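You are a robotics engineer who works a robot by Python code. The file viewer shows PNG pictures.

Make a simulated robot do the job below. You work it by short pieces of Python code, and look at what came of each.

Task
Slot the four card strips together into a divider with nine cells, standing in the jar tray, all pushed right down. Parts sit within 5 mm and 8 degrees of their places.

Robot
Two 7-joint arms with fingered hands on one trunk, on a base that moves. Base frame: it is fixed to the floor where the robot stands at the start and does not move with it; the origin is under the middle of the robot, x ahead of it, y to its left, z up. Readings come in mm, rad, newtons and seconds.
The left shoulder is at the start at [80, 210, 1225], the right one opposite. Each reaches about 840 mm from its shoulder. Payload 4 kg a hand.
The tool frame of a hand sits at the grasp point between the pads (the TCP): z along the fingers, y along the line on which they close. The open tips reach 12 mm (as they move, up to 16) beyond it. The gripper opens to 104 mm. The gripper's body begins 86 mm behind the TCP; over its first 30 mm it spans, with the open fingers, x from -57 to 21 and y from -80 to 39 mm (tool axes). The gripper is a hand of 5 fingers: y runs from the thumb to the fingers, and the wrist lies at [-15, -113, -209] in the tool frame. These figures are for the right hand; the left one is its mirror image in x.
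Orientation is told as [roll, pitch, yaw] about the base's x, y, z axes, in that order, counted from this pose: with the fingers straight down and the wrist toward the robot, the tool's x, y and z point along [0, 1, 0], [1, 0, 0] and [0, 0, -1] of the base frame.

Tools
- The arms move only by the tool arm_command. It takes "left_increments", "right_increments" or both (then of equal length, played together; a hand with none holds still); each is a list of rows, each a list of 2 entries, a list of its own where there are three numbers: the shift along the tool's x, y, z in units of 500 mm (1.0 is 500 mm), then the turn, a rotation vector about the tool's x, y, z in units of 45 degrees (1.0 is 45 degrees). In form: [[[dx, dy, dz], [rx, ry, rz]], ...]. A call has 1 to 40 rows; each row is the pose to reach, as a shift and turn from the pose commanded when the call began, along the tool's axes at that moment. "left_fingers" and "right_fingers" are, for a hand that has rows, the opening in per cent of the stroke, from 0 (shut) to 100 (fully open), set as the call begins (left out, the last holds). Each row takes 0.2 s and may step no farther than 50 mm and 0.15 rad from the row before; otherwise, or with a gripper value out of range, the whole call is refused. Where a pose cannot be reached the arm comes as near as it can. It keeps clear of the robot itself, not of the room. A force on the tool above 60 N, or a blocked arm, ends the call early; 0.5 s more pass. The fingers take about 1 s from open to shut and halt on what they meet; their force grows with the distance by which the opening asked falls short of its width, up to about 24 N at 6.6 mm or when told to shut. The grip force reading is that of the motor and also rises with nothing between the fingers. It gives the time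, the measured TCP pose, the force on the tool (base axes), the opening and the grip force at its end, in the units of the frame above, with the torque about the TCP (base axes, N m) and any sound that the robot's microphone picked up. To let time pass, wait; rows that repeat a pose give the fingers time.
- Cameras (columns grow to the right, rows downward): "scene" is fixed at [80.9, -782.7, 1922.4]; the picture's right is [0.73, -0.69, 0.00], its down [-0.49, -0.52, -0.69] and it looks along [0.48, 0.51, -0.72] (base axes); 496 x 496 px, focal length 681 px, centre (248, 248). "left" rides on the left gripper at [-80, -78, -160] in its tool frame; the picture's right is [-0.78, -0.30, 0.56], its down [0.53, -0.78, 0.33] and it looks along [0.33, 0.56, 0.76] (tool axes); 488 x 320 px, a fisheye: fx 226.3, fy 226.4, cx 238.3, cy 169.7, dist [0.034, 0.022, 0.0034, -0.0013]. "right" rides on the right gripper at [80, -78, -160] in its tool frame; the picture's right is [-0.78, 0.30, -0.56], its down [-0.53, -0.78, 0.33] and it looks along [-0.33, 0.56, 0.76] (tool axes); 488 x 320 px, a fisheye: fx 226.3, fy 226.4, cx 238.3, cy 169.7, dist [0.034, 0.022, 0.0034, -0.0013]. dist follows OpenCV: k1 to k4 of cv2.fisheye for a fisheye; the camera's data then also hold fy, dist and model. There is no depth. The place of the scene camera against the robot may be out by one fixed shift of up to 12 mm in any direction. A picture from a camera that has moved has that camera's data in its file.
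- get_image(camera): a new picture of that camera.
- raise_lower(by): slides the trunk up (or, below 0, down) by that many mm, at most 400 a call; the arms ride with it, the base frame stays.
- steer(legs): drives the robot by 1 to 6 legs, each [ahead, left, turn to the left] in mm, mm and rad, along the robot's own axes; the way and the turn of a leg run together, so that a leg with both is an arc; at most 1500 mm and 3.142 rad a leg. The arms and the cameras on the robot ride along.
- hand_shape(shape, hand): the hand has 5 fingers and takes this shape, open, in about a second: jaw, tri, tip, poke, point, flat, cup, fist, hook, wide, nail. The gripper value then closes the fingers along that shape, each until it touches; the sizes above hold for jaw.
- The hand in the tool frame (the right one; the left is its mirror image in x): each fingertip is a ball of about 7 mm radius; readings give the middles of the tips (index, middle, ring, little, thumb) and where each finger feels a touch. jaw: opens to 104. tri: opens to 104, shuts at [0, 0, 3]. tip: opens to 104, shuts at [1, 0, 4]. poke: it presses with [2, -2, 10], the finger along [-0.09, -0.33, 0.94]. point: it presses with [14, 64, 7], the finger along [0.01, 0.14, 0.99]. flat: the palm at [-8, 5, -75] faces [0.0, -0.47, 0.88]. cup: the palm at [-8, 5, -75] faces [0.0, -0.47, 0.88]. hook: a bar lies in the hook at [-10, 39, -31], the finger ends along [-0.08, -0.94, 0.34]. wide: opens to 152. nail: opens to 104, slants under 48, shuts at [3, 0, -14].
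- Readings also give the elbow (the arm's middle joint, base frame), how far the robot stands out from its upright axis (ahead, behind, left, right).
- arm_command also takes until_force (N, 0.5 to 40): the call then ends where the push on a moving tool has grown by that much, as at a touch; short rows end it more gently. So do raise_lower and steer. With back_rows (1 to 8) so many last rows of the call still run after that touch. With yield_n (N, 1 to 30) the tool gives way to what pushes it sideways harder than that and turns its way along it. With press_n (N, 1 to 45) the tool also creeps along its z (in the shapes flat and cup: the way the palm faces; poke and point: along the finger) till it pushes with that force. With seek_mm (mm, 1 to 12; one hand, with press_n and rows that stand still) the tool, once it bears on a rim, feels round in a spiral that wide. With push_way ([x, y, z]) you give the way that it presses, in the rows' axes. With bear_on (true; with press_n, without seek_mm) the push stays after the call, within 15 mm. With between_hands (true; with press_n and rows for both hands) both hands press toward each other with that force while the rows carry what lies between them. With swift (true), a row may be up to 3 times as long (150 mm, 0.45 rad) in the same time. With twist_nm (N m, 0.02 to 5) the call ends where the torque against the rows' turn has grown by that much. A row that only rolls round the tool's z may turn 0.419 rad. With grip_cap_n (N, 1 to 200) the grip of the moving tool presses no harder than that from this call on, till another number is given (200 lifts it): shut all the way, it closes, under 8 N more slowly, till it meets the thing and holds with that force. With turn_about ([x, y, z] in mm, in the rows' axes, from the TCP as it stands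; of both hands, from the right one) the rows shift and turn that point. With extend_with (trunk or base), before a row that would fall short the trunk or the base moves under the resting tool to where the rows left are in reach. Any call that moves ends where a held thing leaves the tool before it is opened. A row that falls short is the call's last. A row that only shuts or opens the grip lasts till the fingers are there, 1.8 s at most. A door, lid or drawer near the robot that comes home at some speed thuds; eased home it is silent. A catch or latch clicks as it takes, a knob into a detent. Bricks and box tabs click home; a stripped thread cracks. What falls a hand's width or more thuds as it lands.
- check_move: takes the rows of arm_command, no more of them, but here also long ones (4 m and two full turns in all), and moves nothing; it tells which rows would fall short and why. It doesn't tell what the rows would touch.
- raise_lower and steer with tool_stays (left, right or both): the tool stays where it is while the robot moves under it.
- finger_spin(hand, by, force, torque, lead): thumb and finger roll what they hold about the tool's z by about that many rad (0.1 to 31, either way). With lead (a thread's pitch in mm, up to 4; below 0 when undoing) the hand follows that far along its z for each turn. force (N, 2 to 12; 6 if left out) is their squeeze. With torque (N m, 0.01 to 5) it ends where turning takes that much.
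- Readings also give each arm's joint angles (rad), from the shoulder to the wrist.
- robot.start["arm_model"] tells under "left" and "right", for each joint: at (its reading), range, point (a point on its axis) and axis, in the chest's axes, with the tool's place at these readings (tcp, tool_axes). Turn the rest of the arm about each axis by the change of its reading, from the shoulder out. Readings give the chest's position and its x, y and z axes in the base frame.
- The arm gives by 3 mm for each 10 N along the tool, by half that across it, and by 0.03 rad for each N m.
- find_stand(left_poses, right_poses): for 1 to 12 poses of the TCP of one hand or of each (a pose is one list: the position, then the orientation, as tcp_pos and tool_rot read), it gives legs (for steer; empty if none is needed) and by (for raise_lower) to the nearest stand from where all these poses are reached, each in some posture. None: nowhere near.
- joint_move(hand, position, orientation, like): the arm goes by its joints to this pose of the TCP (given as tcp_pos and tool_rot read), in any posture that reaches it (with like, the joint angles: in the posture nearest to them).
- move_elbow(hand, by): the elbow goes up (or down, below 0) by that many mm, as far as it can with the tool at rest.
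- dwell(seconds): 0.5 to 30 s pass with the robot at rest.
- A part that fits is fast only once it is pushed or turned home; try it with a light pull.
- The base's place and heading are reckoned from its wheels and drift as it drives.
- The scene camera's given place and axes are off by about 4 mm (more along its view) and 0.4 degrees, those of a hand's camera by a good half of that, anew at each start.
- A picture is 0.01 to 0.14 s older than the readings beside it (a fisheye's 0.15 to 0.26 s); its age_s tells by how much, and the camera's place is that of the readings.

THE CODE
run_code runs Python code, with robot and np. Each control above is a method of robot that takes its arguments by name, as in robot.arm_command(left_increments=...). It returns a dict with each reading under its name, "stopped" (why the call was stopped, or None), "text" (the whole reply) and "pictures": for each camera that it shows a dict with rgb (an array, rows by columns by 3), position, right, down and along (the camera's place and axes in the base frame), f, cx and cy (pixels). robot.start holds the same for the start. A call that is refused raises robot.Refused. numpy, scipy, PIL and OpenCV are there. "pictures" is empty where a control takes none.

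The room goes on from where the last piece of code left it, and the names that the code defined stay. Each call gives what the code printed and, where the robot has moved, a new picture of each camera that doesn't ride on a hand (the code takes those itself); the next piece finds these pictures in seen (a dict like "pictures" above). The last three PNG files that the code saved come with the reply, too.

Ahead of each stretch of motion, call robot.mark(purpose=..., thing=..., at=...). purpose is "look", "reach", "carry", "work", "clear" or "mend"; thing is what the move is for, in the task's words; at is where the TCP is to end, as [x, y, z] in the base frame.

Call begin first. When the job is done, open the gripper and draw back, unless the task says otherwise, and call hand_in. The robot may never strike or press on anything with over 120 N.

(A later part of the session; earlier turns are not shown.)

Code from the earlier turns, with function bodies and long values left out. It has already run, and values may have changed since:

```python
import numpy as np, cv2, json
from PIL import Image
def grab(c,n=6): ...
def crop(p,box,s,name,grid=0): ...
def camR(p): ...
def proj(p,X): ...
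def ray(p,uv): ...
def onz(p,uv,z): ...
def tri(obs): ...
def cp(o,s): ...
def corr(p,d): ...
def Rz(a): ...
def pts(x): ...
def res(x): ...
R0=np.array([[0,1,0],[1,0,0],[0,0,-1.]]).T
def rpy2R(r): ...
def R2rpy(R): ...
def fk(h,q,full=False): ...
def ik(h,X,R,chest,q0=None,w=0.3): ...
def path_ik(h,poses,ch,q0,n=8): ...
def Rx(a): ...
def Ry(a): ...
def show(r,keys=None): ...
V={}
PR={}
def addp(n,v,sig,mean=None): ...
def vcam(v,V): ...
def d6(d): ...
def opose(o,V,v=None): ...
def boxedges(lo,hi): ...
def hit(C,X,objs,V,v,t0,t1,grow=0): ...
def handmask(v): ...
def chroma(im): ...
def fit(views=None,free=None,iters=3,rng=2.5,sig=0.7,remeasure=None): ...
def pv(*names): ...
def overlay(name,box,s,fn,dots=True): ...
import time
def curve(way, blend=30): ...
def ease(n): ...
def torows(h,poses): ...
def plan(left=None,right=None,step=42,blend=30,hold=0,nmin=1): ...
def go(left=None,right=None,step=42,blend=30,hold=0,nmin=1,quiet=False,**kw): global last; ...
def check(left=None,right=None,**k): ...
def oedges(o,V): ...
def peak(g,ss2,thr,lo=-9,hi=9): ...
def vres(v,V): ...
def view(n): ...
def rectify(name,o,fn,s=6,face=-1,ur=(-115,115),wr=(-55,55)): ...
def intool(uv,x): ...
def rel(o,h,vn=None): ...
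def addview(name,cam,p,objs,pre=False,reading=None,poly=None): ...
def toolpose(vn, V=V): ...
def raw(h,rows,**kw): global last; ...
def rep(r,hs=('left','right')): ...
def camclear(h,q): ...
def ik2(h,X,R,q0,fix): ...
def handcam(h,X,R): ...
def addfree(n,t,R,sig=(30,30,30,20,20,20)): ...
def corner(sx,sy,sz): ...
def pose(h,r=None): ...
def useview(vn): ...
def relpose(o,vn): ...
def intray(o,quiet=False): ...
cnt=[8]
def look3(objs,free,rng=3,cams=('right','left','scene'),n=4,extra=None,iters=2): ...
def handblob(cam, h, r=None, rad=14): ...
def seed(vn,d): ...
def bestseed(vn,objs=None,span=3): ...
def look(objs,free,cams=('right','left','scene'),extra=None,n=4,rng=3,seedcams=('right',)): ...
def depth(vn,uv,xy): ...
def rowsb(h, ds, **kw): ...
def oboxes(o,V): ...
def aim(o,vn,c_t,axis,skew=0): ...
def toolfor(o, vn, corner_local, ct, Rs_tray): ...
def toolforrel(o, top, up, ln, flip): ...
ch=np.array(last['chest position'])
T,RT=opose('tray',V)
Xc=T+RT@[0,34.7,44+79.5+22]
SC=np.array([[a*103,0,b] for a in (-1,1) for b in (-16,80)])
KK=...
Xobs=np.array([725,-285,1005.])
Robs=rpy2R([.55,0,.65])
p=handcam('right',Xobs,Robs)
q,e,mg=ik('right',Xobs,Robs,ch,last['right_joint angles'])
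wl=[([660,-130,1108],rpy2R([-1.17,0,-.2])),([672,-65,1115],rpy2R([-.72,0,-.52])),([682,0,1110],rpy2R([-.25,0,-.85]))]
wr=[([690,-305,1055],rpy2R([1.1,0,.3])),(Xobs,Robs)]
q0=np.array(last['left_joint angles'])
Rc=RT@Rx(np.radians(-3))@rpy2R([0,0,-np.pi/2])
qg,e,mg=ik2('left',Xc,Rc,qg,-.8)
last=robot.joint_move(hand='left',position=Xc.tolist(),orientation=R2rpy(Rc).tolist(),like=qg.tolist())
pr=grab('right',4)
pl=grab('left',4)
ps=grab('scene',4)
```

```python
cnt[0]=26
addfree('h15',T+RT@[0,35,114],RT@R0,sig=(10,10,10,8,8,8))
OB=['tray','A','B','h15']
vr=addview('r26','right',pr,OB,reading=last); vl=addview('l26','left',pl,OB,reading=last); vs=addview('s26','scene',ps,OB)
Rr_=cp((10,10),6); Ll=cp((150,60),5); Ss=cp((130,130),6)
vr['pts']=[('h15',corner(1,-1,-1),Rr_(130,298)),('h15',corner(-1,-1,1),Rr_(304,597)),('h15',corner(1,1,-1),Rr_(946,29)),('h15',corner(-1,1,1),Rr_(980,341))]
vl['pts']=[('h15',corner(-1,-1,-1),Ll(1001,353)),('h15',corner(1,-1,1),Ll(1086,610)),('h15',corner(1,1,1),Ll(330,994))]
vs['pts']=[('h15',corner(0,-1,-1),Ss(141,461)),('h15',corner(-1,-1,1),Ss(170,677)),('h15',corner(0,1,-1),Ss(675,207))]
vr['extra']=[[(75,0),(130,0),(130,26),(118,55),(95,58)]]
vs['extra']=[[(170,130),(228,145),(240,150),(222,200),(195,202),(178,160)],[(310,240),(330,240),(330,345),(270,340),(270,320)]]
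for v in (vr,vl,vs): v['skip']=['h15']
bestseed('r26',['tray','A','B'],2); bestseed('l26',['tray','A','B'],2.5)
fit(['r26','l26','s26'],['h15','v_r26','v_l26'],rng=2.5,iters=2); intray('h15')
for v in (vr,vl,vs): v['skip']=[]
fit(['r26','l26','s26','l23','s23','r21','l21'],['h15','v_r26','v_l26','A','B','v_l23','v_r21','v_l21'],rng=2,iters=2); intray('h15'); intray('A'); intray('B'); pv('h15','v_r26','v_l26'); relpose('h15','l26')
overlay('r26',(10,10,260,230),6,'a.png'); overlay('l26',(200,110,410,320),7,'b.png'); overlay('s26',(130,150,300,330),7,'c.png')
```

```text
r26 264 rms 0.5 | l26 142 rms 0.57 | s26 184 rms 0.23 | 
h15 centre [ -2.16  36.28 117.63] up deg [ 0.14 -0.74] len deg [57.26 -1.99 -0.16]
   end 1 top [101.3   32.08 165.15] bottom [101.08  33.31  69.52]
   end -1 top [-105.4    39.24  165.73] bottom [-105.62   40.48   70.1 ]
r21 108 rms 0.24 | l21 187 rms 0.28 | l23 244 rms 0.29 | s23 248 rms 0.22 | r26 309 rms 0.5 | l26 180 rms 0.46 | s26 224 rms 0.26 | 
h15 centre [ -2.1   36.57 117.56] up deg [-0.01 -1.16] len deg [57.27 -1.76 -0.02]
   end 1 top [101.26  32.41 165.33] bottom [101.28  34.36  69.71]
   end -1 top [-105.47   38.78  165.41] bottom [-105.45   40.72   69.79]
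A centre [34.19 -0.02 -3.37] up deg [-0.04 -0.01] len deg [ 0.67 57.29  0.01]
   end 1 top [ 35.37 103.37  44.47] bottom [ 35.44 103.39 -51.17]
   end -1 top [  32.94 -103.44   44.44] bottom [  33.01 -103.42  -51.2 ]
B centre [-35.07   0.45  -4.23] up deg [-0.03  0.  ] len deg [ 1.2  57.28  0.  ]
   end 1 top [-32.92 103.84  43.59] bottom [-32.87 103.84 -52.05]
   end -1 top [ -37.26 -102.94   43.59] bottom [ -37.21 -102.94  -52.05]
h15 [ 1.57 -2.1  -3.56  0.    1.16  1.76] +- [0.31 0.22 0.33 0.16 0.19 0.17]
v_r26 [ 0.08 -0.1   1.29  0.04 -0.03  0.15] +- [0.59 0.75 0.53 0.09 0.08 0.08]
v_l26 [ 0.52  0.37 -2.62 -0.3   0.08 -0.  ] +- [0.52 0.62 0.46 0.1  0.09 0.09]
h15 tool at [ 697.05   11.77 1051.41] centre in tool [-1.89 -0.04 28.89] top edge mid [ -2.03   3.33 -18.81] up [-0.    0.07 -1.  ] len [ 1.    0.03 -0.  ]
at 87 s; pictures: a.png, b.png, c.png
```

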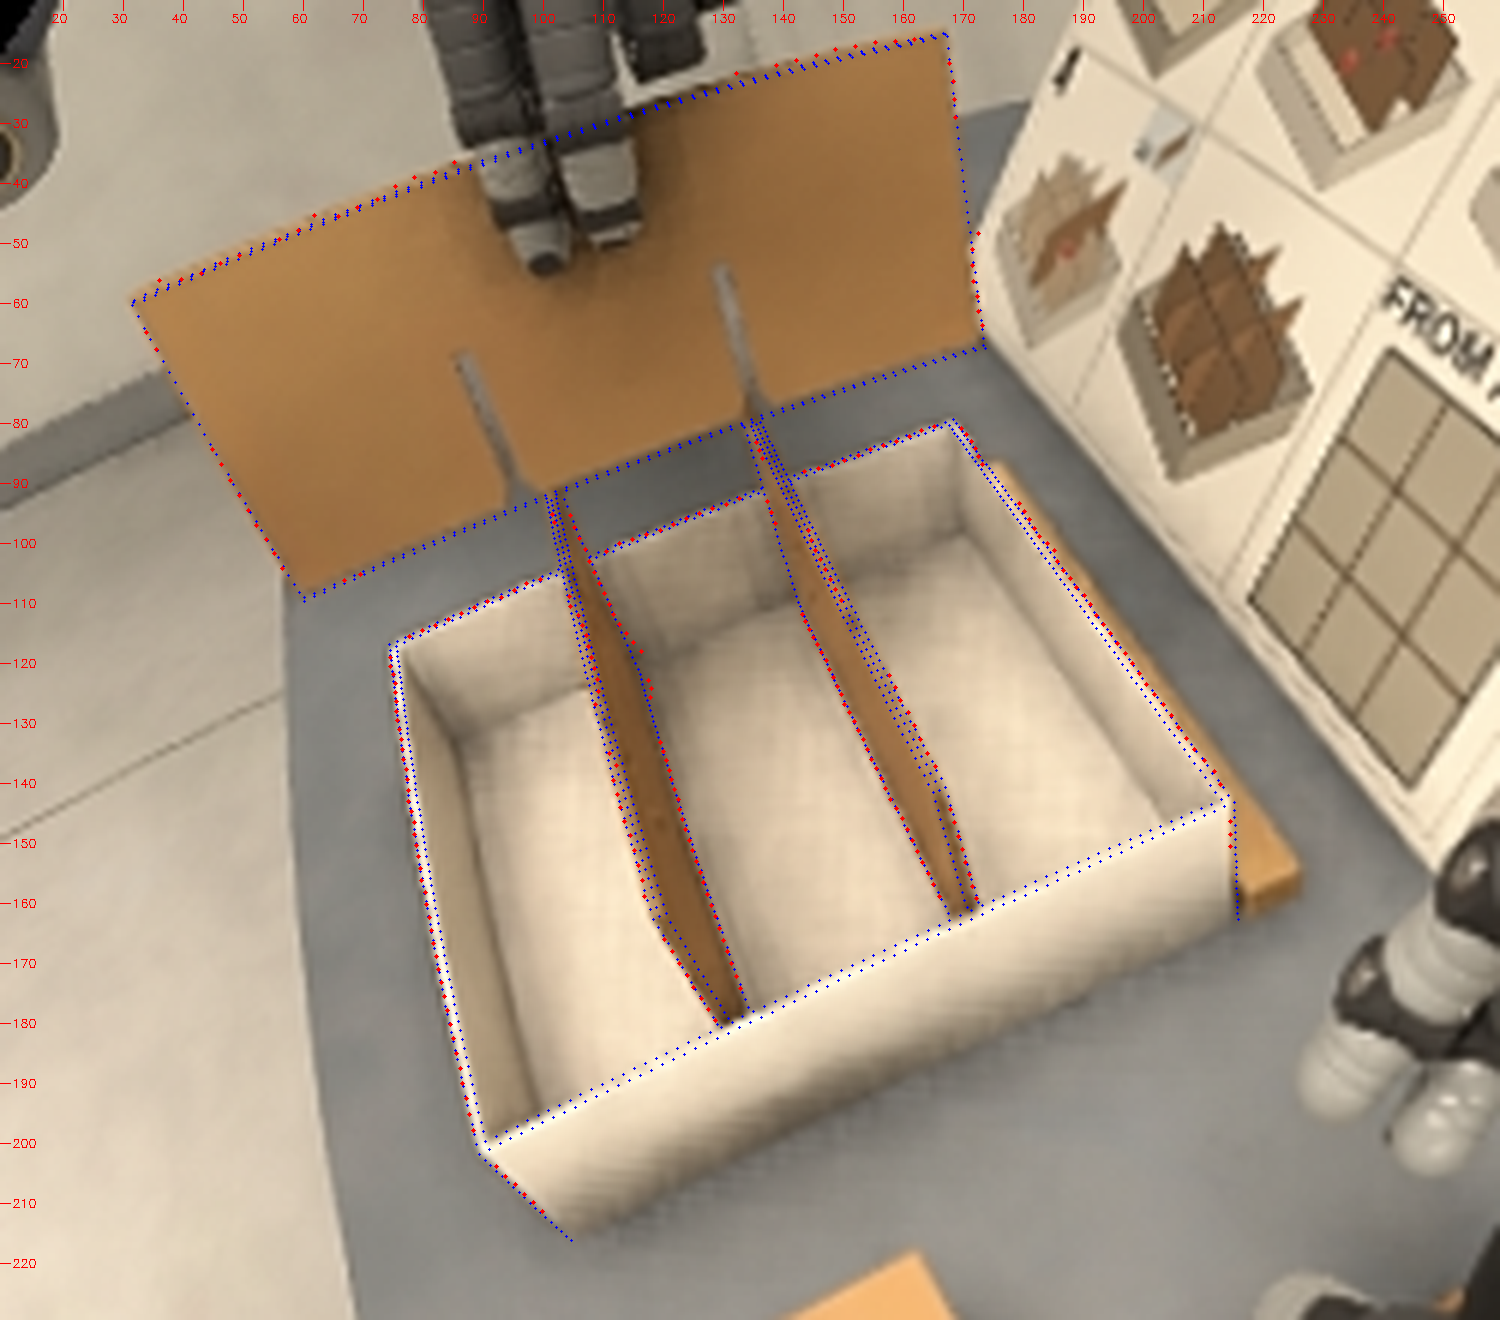

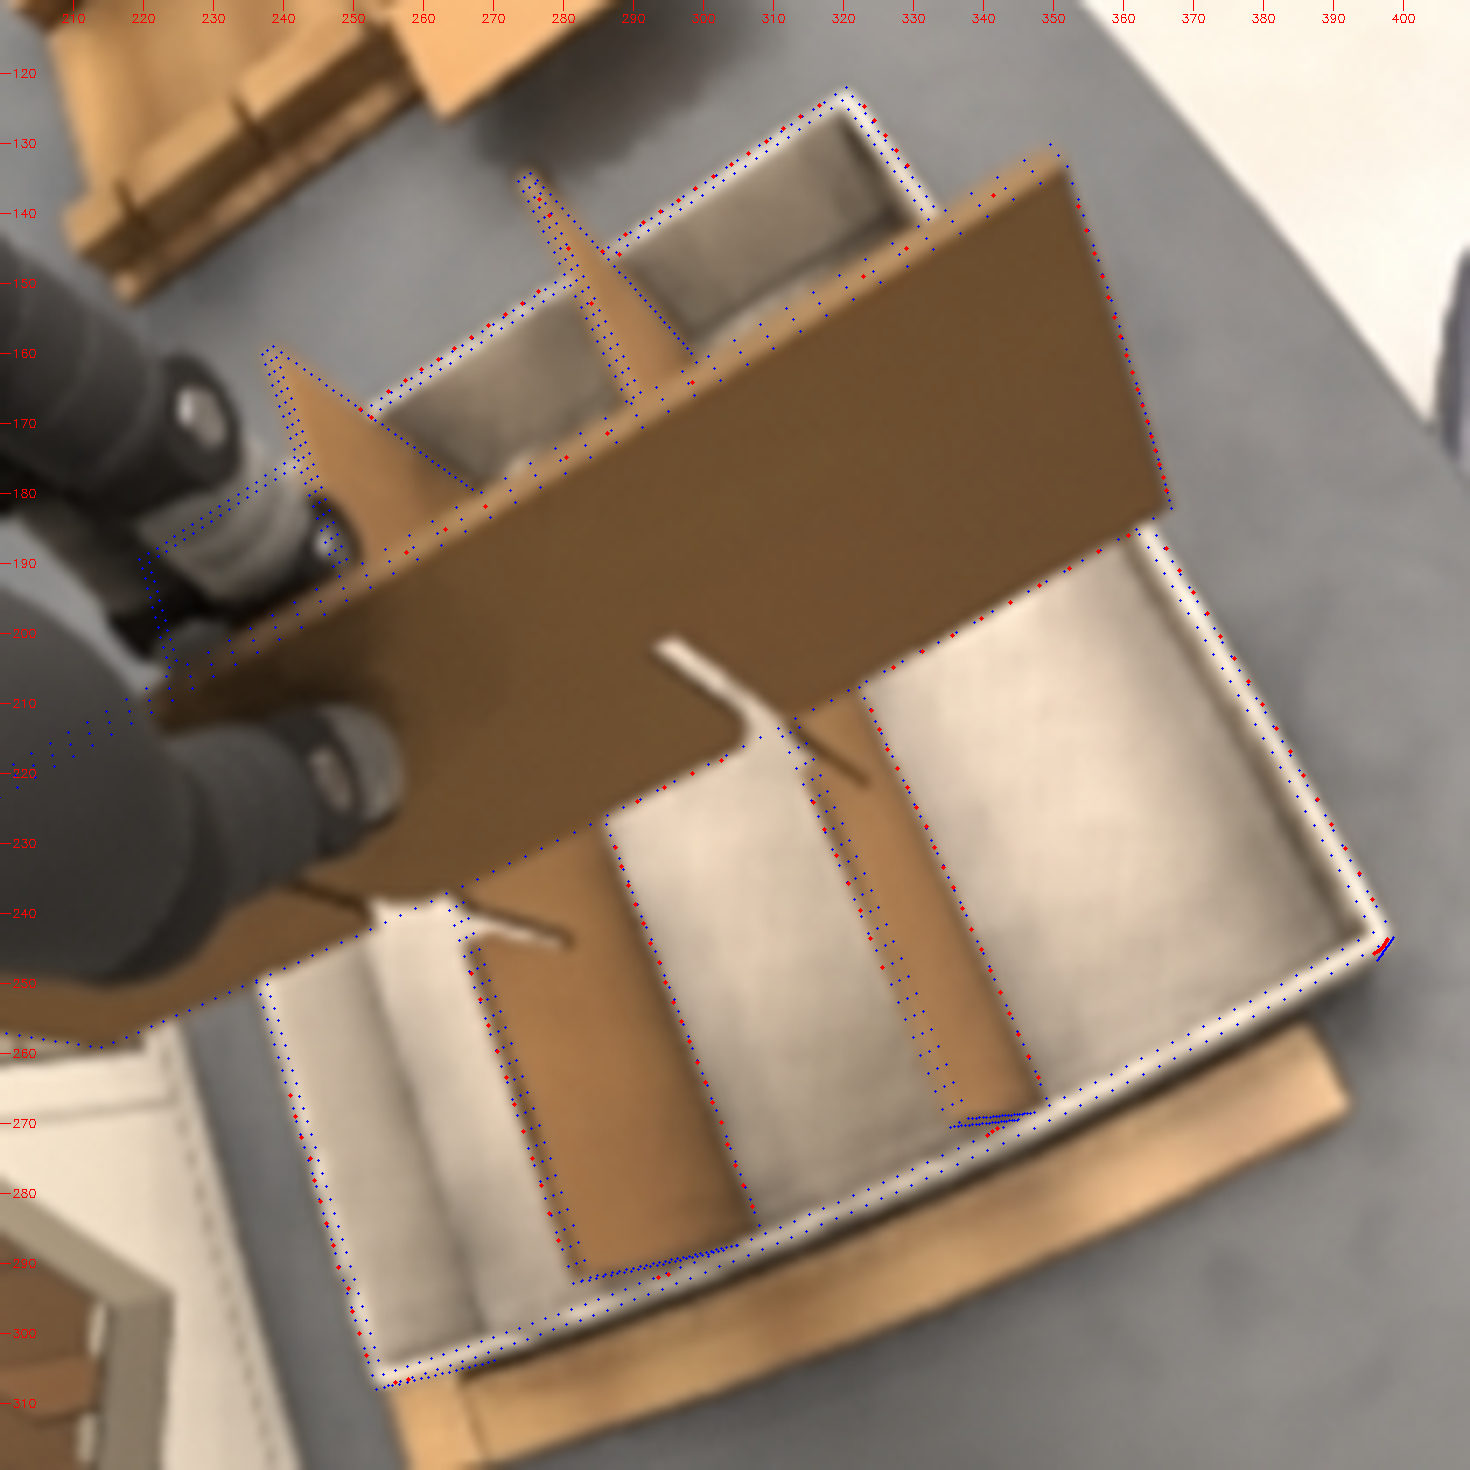

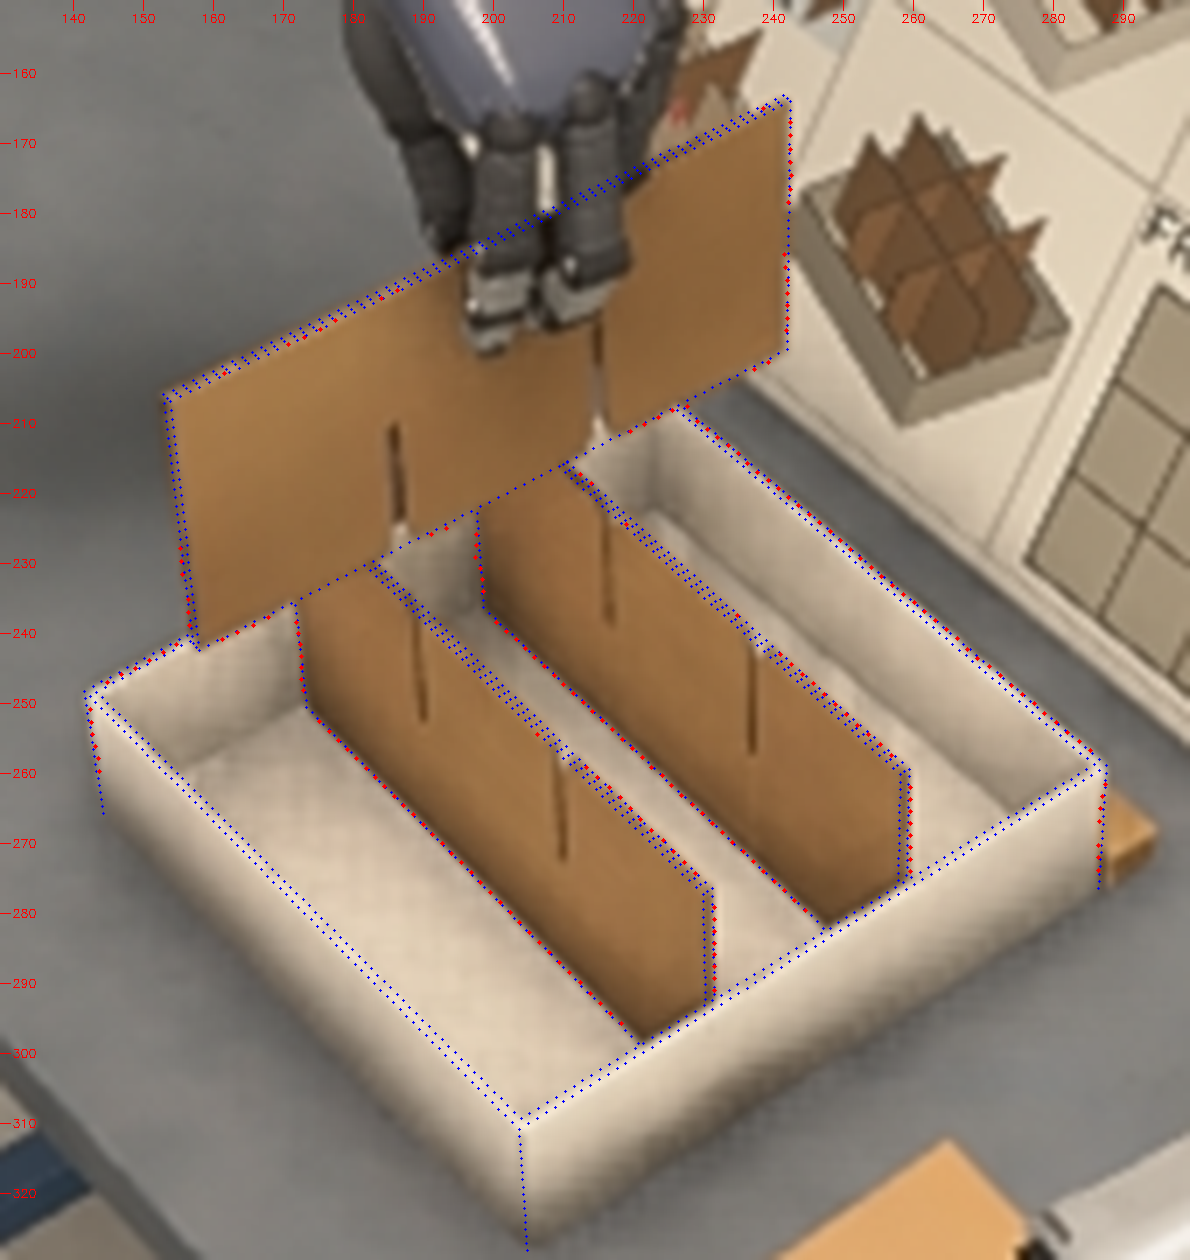

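```python
vw=['s0','l0','r0','l1','r1','r2','r3','r5','l5','r8','l8','s8','r21','l21','l23','s23','r24','l24','s24','r26','l26','s26']
fr=['c_scene','c_left','c_right','drift','tray','traydim','sdim','rack','r0','r1','r2','r3','h1','h12','h13','h15','A','B','f0']+['v_'+n for n in vw if n[0]!='s']+[n for n in V if n[:3] in('bt_','bs_')]
PR['A']=(np.zeros(6),np.array([5,2,3,.05,.05,4])); PR['B']=(np.zeros(6),np.array([5,2,3,.05,.05,4]))
t0=time.time(); fit(vw,fr,rng=2,iters=1,remeasure=['r26','l26','s26']); print(time.time()-t0)
T,RT=opose('tray',V)
pv('c_scene','c_left','c_right','tray','traydim','sdim','v_l26','v_r26',*[n for n in V if n[:3] in('bt_','bs_')])
fit(['r26','l26','s26'],['h15','v_r26','v_l26'],rng=2,iters=1)
intray('h15'); intray('A'); intray('B')
Image.fromarray(np.vstack([rectify('r26','h15',None,face=-1),rectify('l26','h15',None,face=1)])).save('a.png')
Image.fromarray(np.vstack([rectify('r20','A',None),rectify('l26','A',None)])).save('b.png')
```

```text
s0 297 rms 0.17 | l0 239 rms 0.19 | r0 189 rms 0.11 | l1 150 rms 0.14 | r1 167 rms 0.13 | r2 104 rms 0.11 | r3 103 rms 0.17 | l5 121 rms 0.12 | r5 81 rms 0.11 | r8 114 rms 0.13 | l8 144 rms 0.19 | s8 78 rms 0.2 | r21 108 rms 0.22 | l21 187 rms 0.25 | l23 244 rms 0.27 | s23 248 rms 0.14 | r24 44 rms 0.15 | l24 37 rms 0.38 | s24 46 rms 0.67 | r26 309 rms 0.46 | l26 179 rms 0.47 | s26 224 rms 0.21 | 
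39.50149464607239
c_scene [ 1.04 -2.49 -5.63  0.08 -0.09 -0.39] +- [2.66 2.46 2.91 0.1  0.11 0.11]
c_left [ 0.88 -1.61  0.6  -0.29 -0.08  0.01] +- [0.92 0.84 1.1  0.09 0.1  0.09]
c_right [-1.52  0.41 -0.67  0.04 -0.08  0.11] +- [0.85 0.84 0.93 0.09 0.09 0.09]
tray [694.   -27.2  905.93  -3.27] +- [0.85 0.58 0.79 0.1 ]
traydim [214.79   2.6   53.99] +- [0.5 0.3 2. ]
sdim [207.05   3.02  95.2 ] +- [0.51 0.18 0.41]
v_l26 [-0.1   0.3  -1.76 -0.17 -0.02 -0.01] +- [0.79 0.94 0.68 0.11 0.11 0.1 ]
v_r26 [-0.29 -0.01  1.03  0.07 -0.06  0.13] +- [0.8  0.84 0.8  0.1  0.1  0.1 ]
bt_scene [0.02] +- [0.08]
bs_scene [0.05] +- [0.06]
bt_left [0.12] +- [0.08]
bs_left [-0.07] +- [0.06]
bt_right [-0.08] +- [0.08]
bs_right [-0.] +- [0.06]
r26 313 rms 0.48 | l26 180 rms 0.54 | s26 225 rms 0.21 | 
h15 centre [ -2.04  36.62 117.41] up deg [-0.05 -1.28] len deg [57.27 -1.83  0.01]
   end 1 top [101.39  32.24 165.02] bottom [101.48  34.37  69.85]
   end -1 top [-105.55   38.87  164.98] bottom [-105.46   40.99   69.8 ]
A centre [34.13 -0.37 -3.51] up deg [-0.01 -0.01] len deg [ 0.78 57.29  0.01]
   end 1 top [ 35.54 103.14  44.1 ] bottom [ 35.55 103.16 -51.1 ]
   end -1 top [  32.71 -103.89   44.07] bottom [  32.73 -103.88  -51.12]
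B centre [-34.97   1.03  -4.65] up deg [-0.01  0.  ] len deg [ 1.29 57.28 -0.  ]
   end 1 top [-32.65 104.53  42.94] bottom [-32.64 104.53 -52.25]
   end -1 top [ -37.31 -102.47   42.95] bottom [ -37.29 -102.47  -52.25]
at 87 s; pictures: a.png, b.png
```

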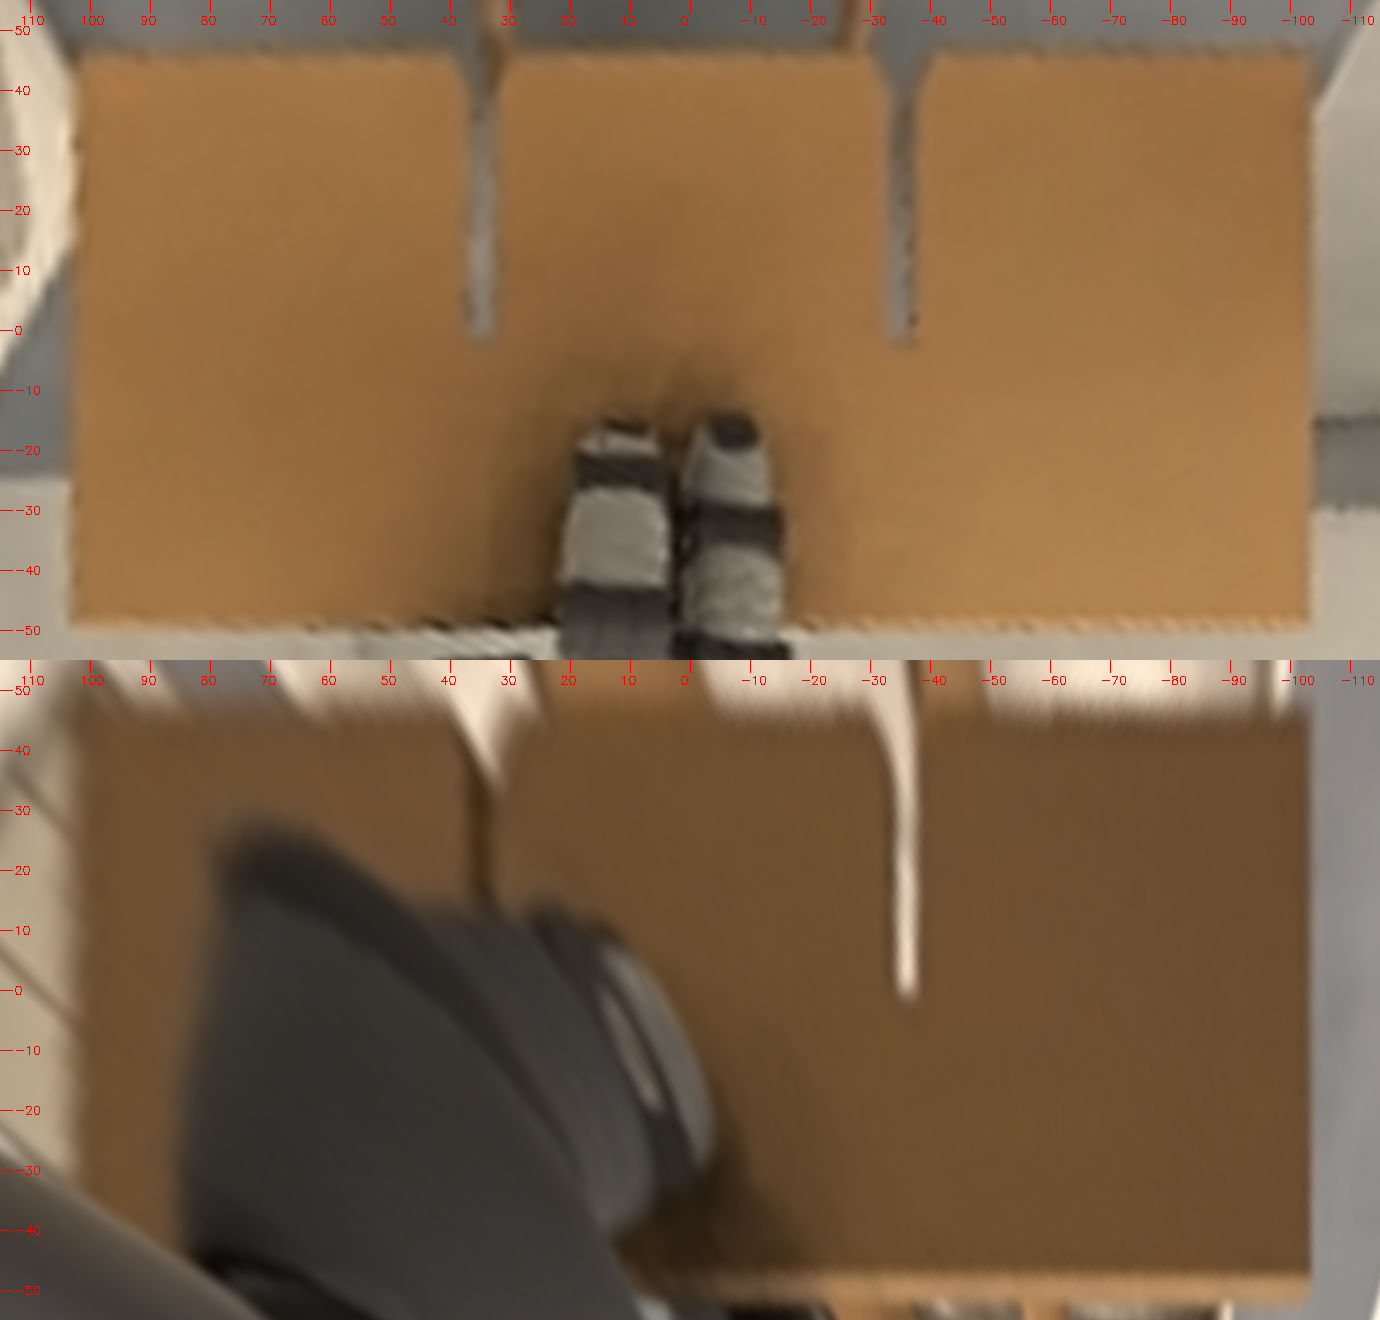

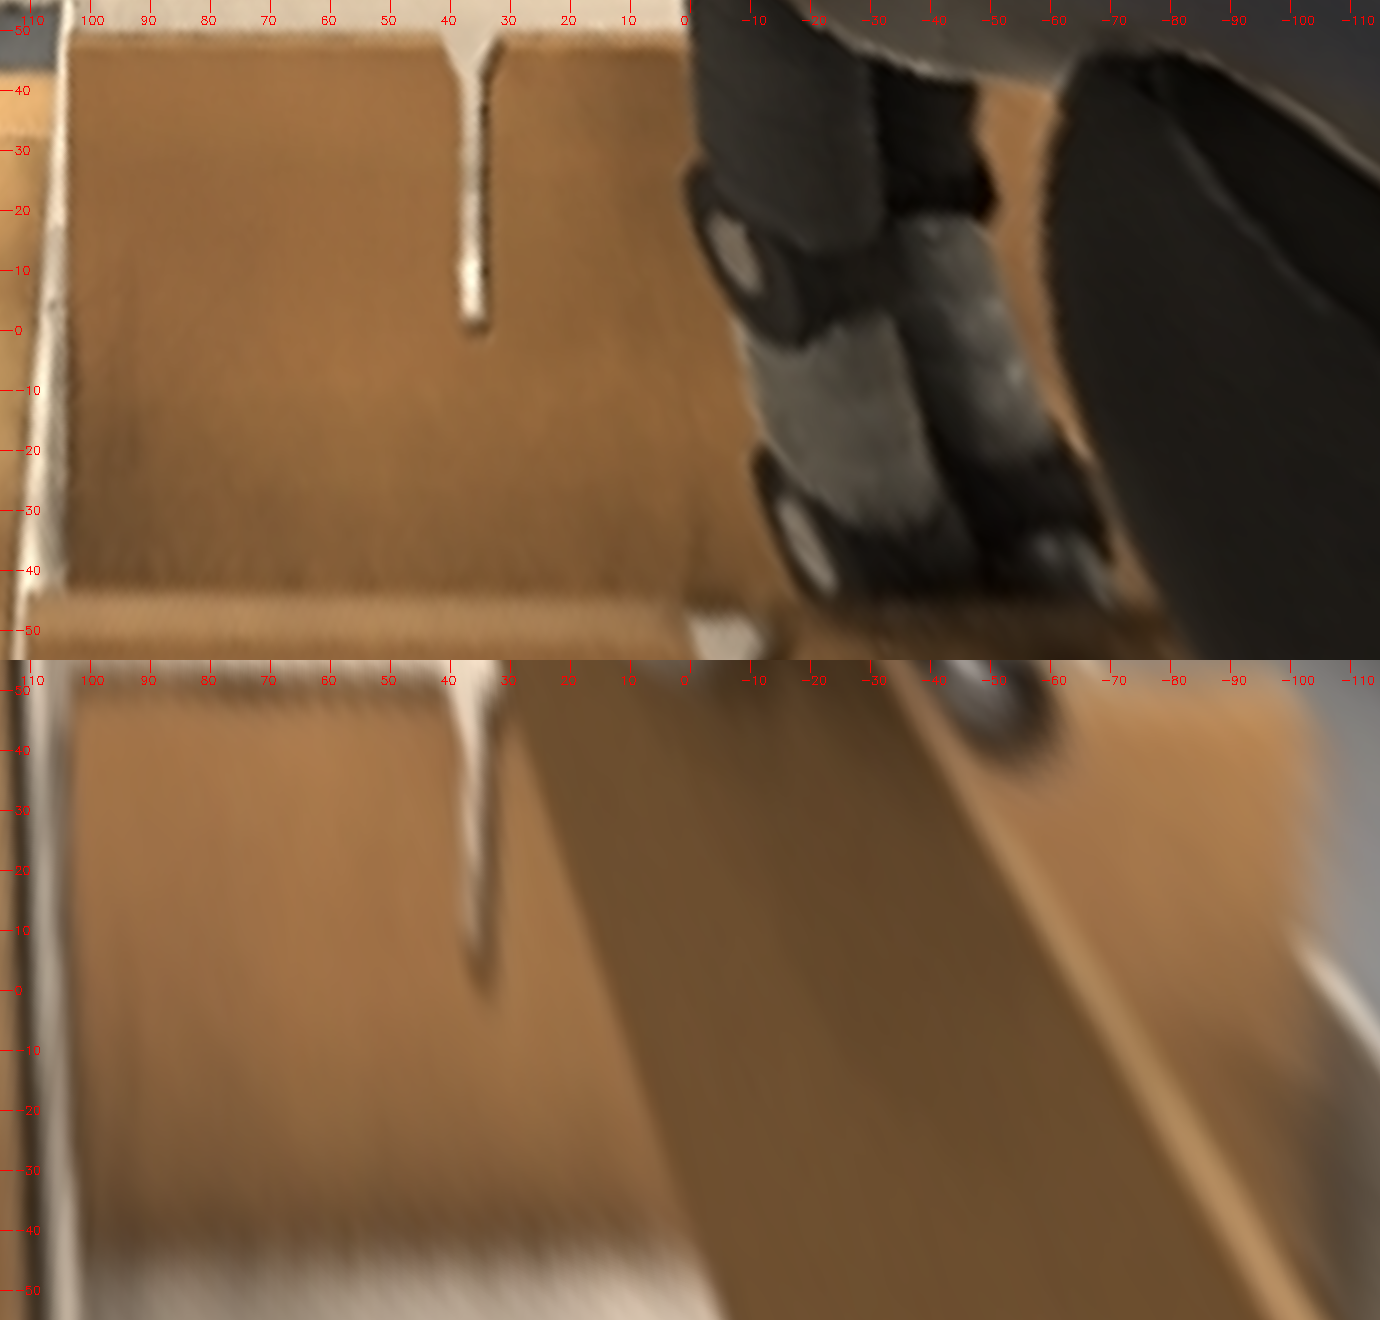

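```python
import inspect
print(intray('h15'))
```

```text
h15 centre [ -2.04  36.62 117.41] up deg [-0.05 -1.28] len deg [57.27 -1.83  0.01]
   end 1 top [101.39  32.24 165.02] bottom [101.48  34.37  69.85]
   end -1 top [-105.55   38.87  164.98] bottom [-105.46   40.99   69.8 ]
(array([ -2.04,  36.62, 117.41]), array([ 1.  , -0.03,  0.  ]), array([-0.  , -0.02,  1.  ]))
at 87 s; pictures: none, as the robot has not moved
```

```python
overlay('r26',(10,10,260,230),5,'a.png'); overlay('l26',(120,60,440,320),4,'b.png'); overlay('s26',(100,130,330,400),4,'c.png')
```

```text
at 87 s; pictures: a.png, b.png, c.png
```

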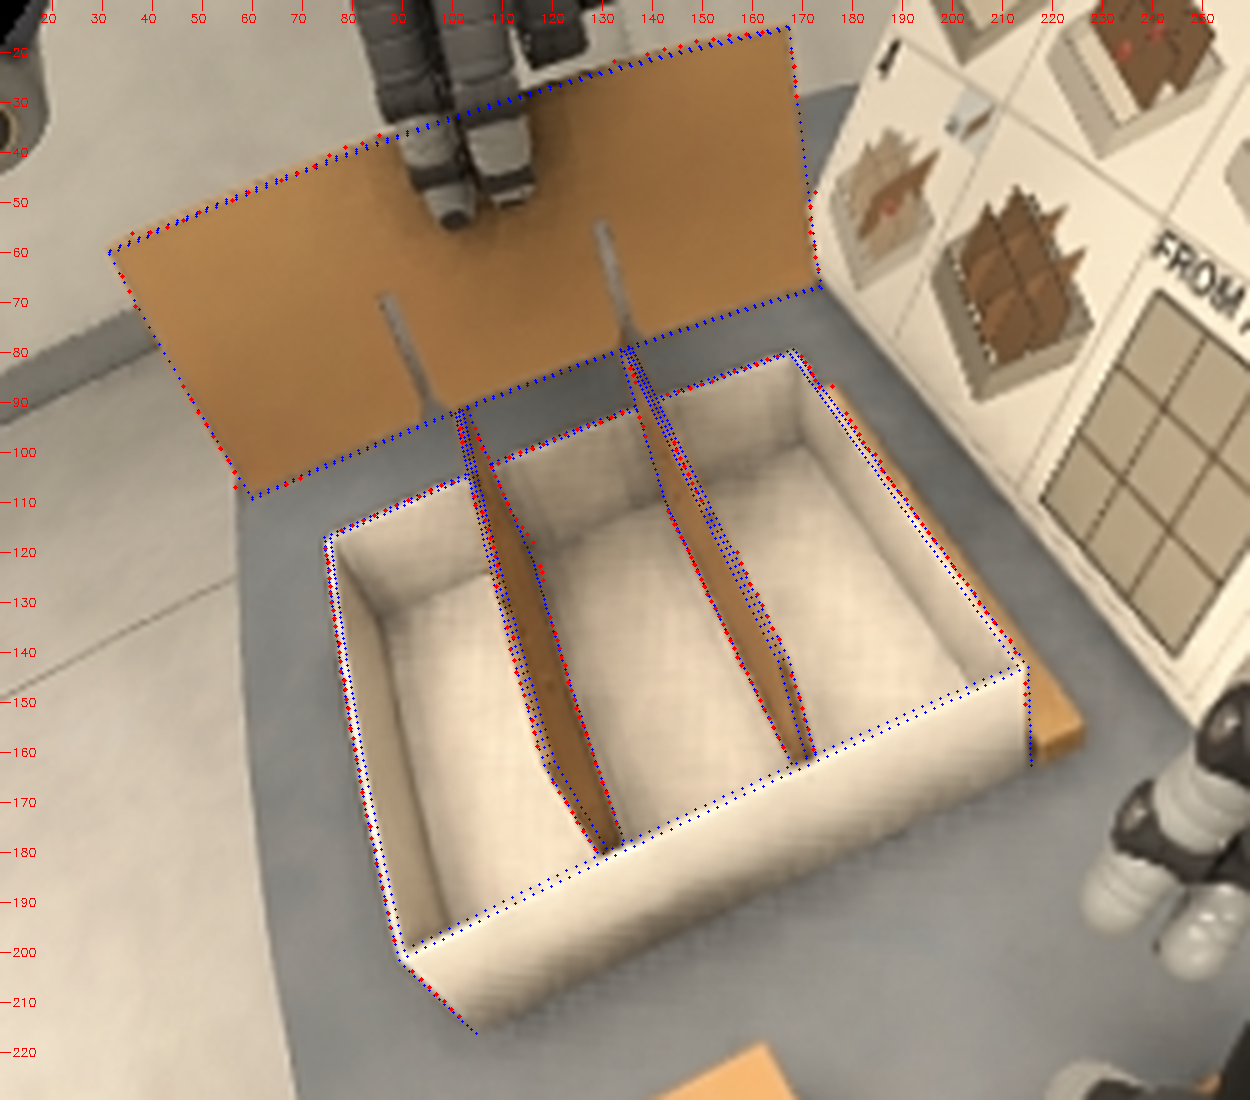

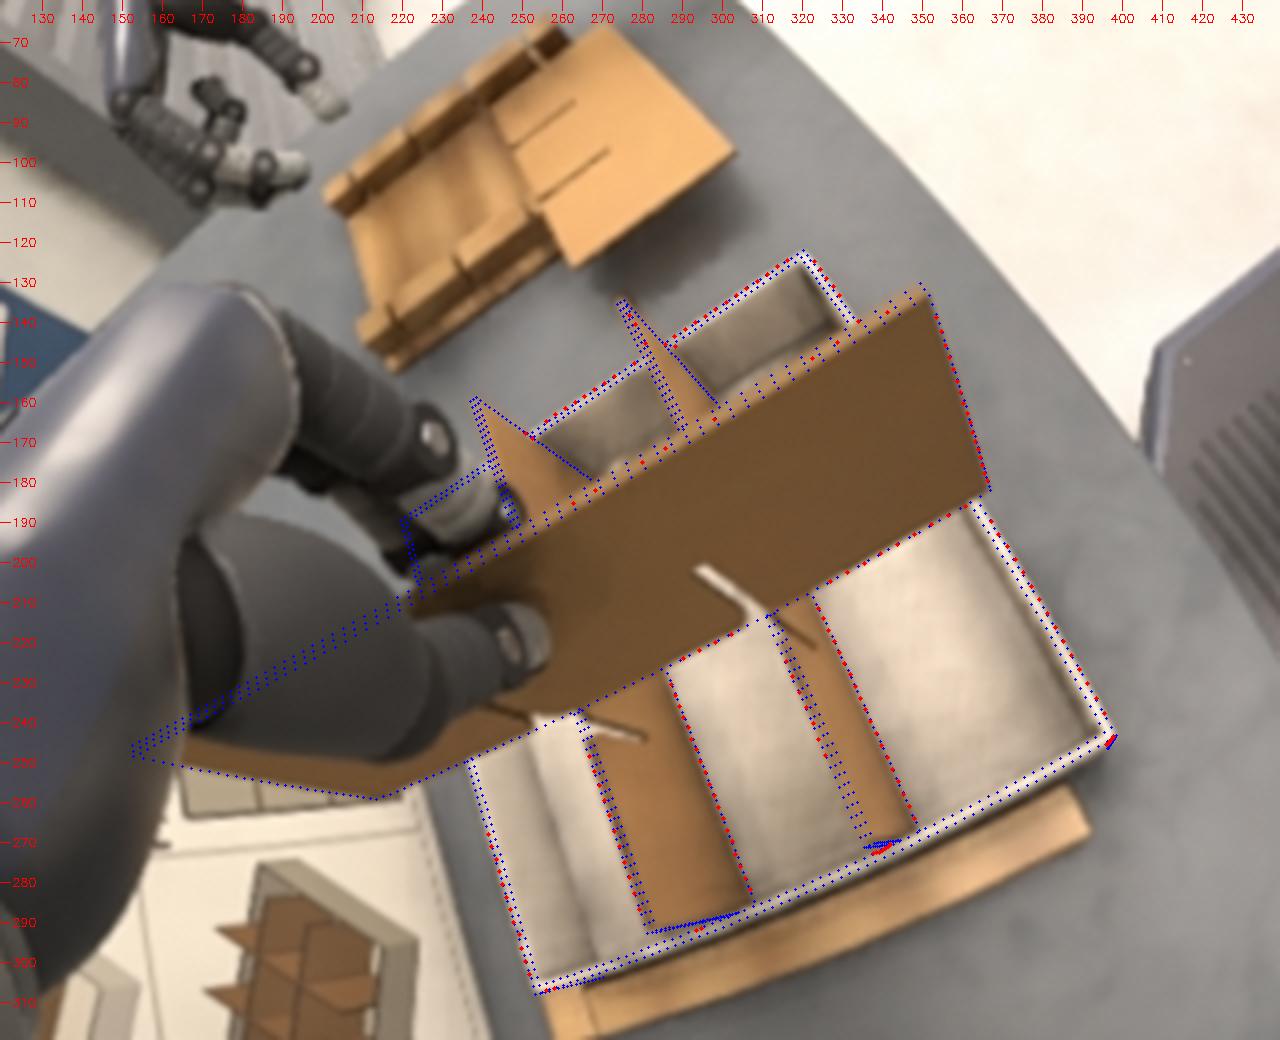

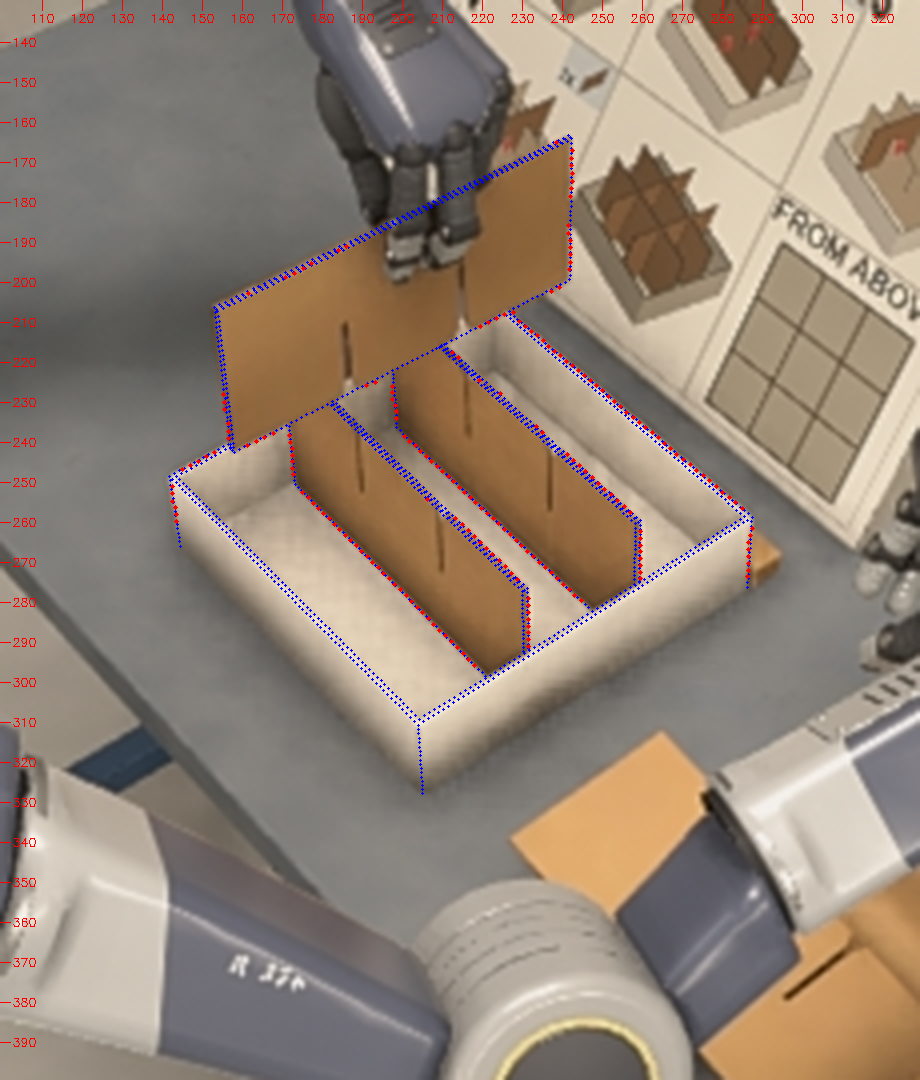

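```python
(Xt,Rt),(t2,R2)=aim('h15','l26',[0.2,35.3,94.0],0,0.0)
X0,Rr=useview('l26'); print(X0,R2rpy(Rr),'->',Xt,R2rpy(Rt))
robot.mark(purpose='carry',thing='third card strip',at=Xt.tolist())
r=go(left=[(Xt,Rt)],nmin=3,hold=1)
addfree('h16',t2,R2,(3,3,3,2,2,2))
pl=grab('left',2)
ex={'right':handblob(vcam(view('r26'),V),'left'),'scene':handblob(vcam(view('s26'),V),'left')+view('s26')['extra']}
print(view('s26')['extra'],view('l26').get('pts'),view('l26').get('extra'))
k=look(['tray','A','B','h16'],['h16'],extra=ex)
intray('h16'); relpose('h16','l%d'%k); relpose('h15','l26')
overlay('r%d'%k,(10,10,260,230),5,'a.png'); overlay('l%d'%k,(140,110,420,320),5,'b.png'); overlay('s%d'%k,(130,150,300,330),6,'c.png')
```

```text
[ 697.69   10.33 1051.41] [-0.   -0.05 -1.63] -> [ 699.86    9.63 1027.97] [-0.   -0.07 -1.6 ]
stopped: None
time_s: 88.1
left_tcp_pos: [699.7, 8.5, 1026.7]
left_tool_rot: [0.003, -0.074, -1.597]
left_wrist_force: [0.1, 0.9, -0.3]
left_wrist_torque: [-0.01, 0.0, -0.01]
left_gripper_width: 0.0
left_gripper_force: 6.5
left_fingertips: [[-9.7, 5.6, 4.9], [8.2, 6.9, 4.3], [24.5, -4.0, -66.0], [37.1, -5.1, -70.3], [-0.9, -7.2, 3.4]]
left_touch: [[-9.2, 1.2, 3.7], [8.6, 1.7, 3.7], -, -, [-0.6, -1.6, 4.2]]
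left_joint angles: [0.22, 1.154, -0.744, 1.108, 1.37, -1.602, -0.932]
left_elbow: [488.8, 278.0, 1092.9]
left joints allow a turn about the tool's z of: [1.047, -3.491]
chest position: [151.9, -0.8, 1223.9]
[[(170, 130), (228, 145), (240, 150), (222, 200), (195, 202), (178, 160)], [(310, 240), (330, 240), (330, 345), (270, 340), (270, 320)]] [('h15', <function corner.<locals>.<lambda> at 0x7fc513c467a0>, array([349.7, 130.1])), ('h15', <function corner.<locals>.<lambda> at 0x7fc513c46160>, array([366.7, 181.5])), ('h15', <function corner.<locals>.<lambda> at 0x7fc513c46200>, array([215.5, 258.3]))] None
r27 204 rms 0.38 | 
l27 143 rms 0.48 | 
r27 273 rms 0.39 | l27 175 rms 0.32 | s27 201 rms 0.16 | 
h16 centre [ 0.71 36.32 93.05] up deg [-0.33 -0.11] len deg [57.29 -0.09  0.33]
   end 1 top [103.97  36.07 141.24] bottom [104.51  36.26  46.04]
   end -1 top [-103.08   36.39  140.05] bottom [-102.54   36.57   44.86]
h16 tool at [ 699.34    8.71 1026.17] centre in tool [-2.66 -2.22 27.09] top edge mid [ -2.76   1.35 -20.37] up [-0.    0.07 -1.  ] len [1.   0.03 0.  ]
h15 tool at [ 697.69   10.33 1051.41] centre in tool [-3.53 -0.41 28.09] top edge mid [ -3.65   3.16 -19.37] up [-0.    0.07 -1.  ] len [ 1.    0.03 -0.  ]
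at 88 s; pictures: scene, a.png, b.png, c.png
```

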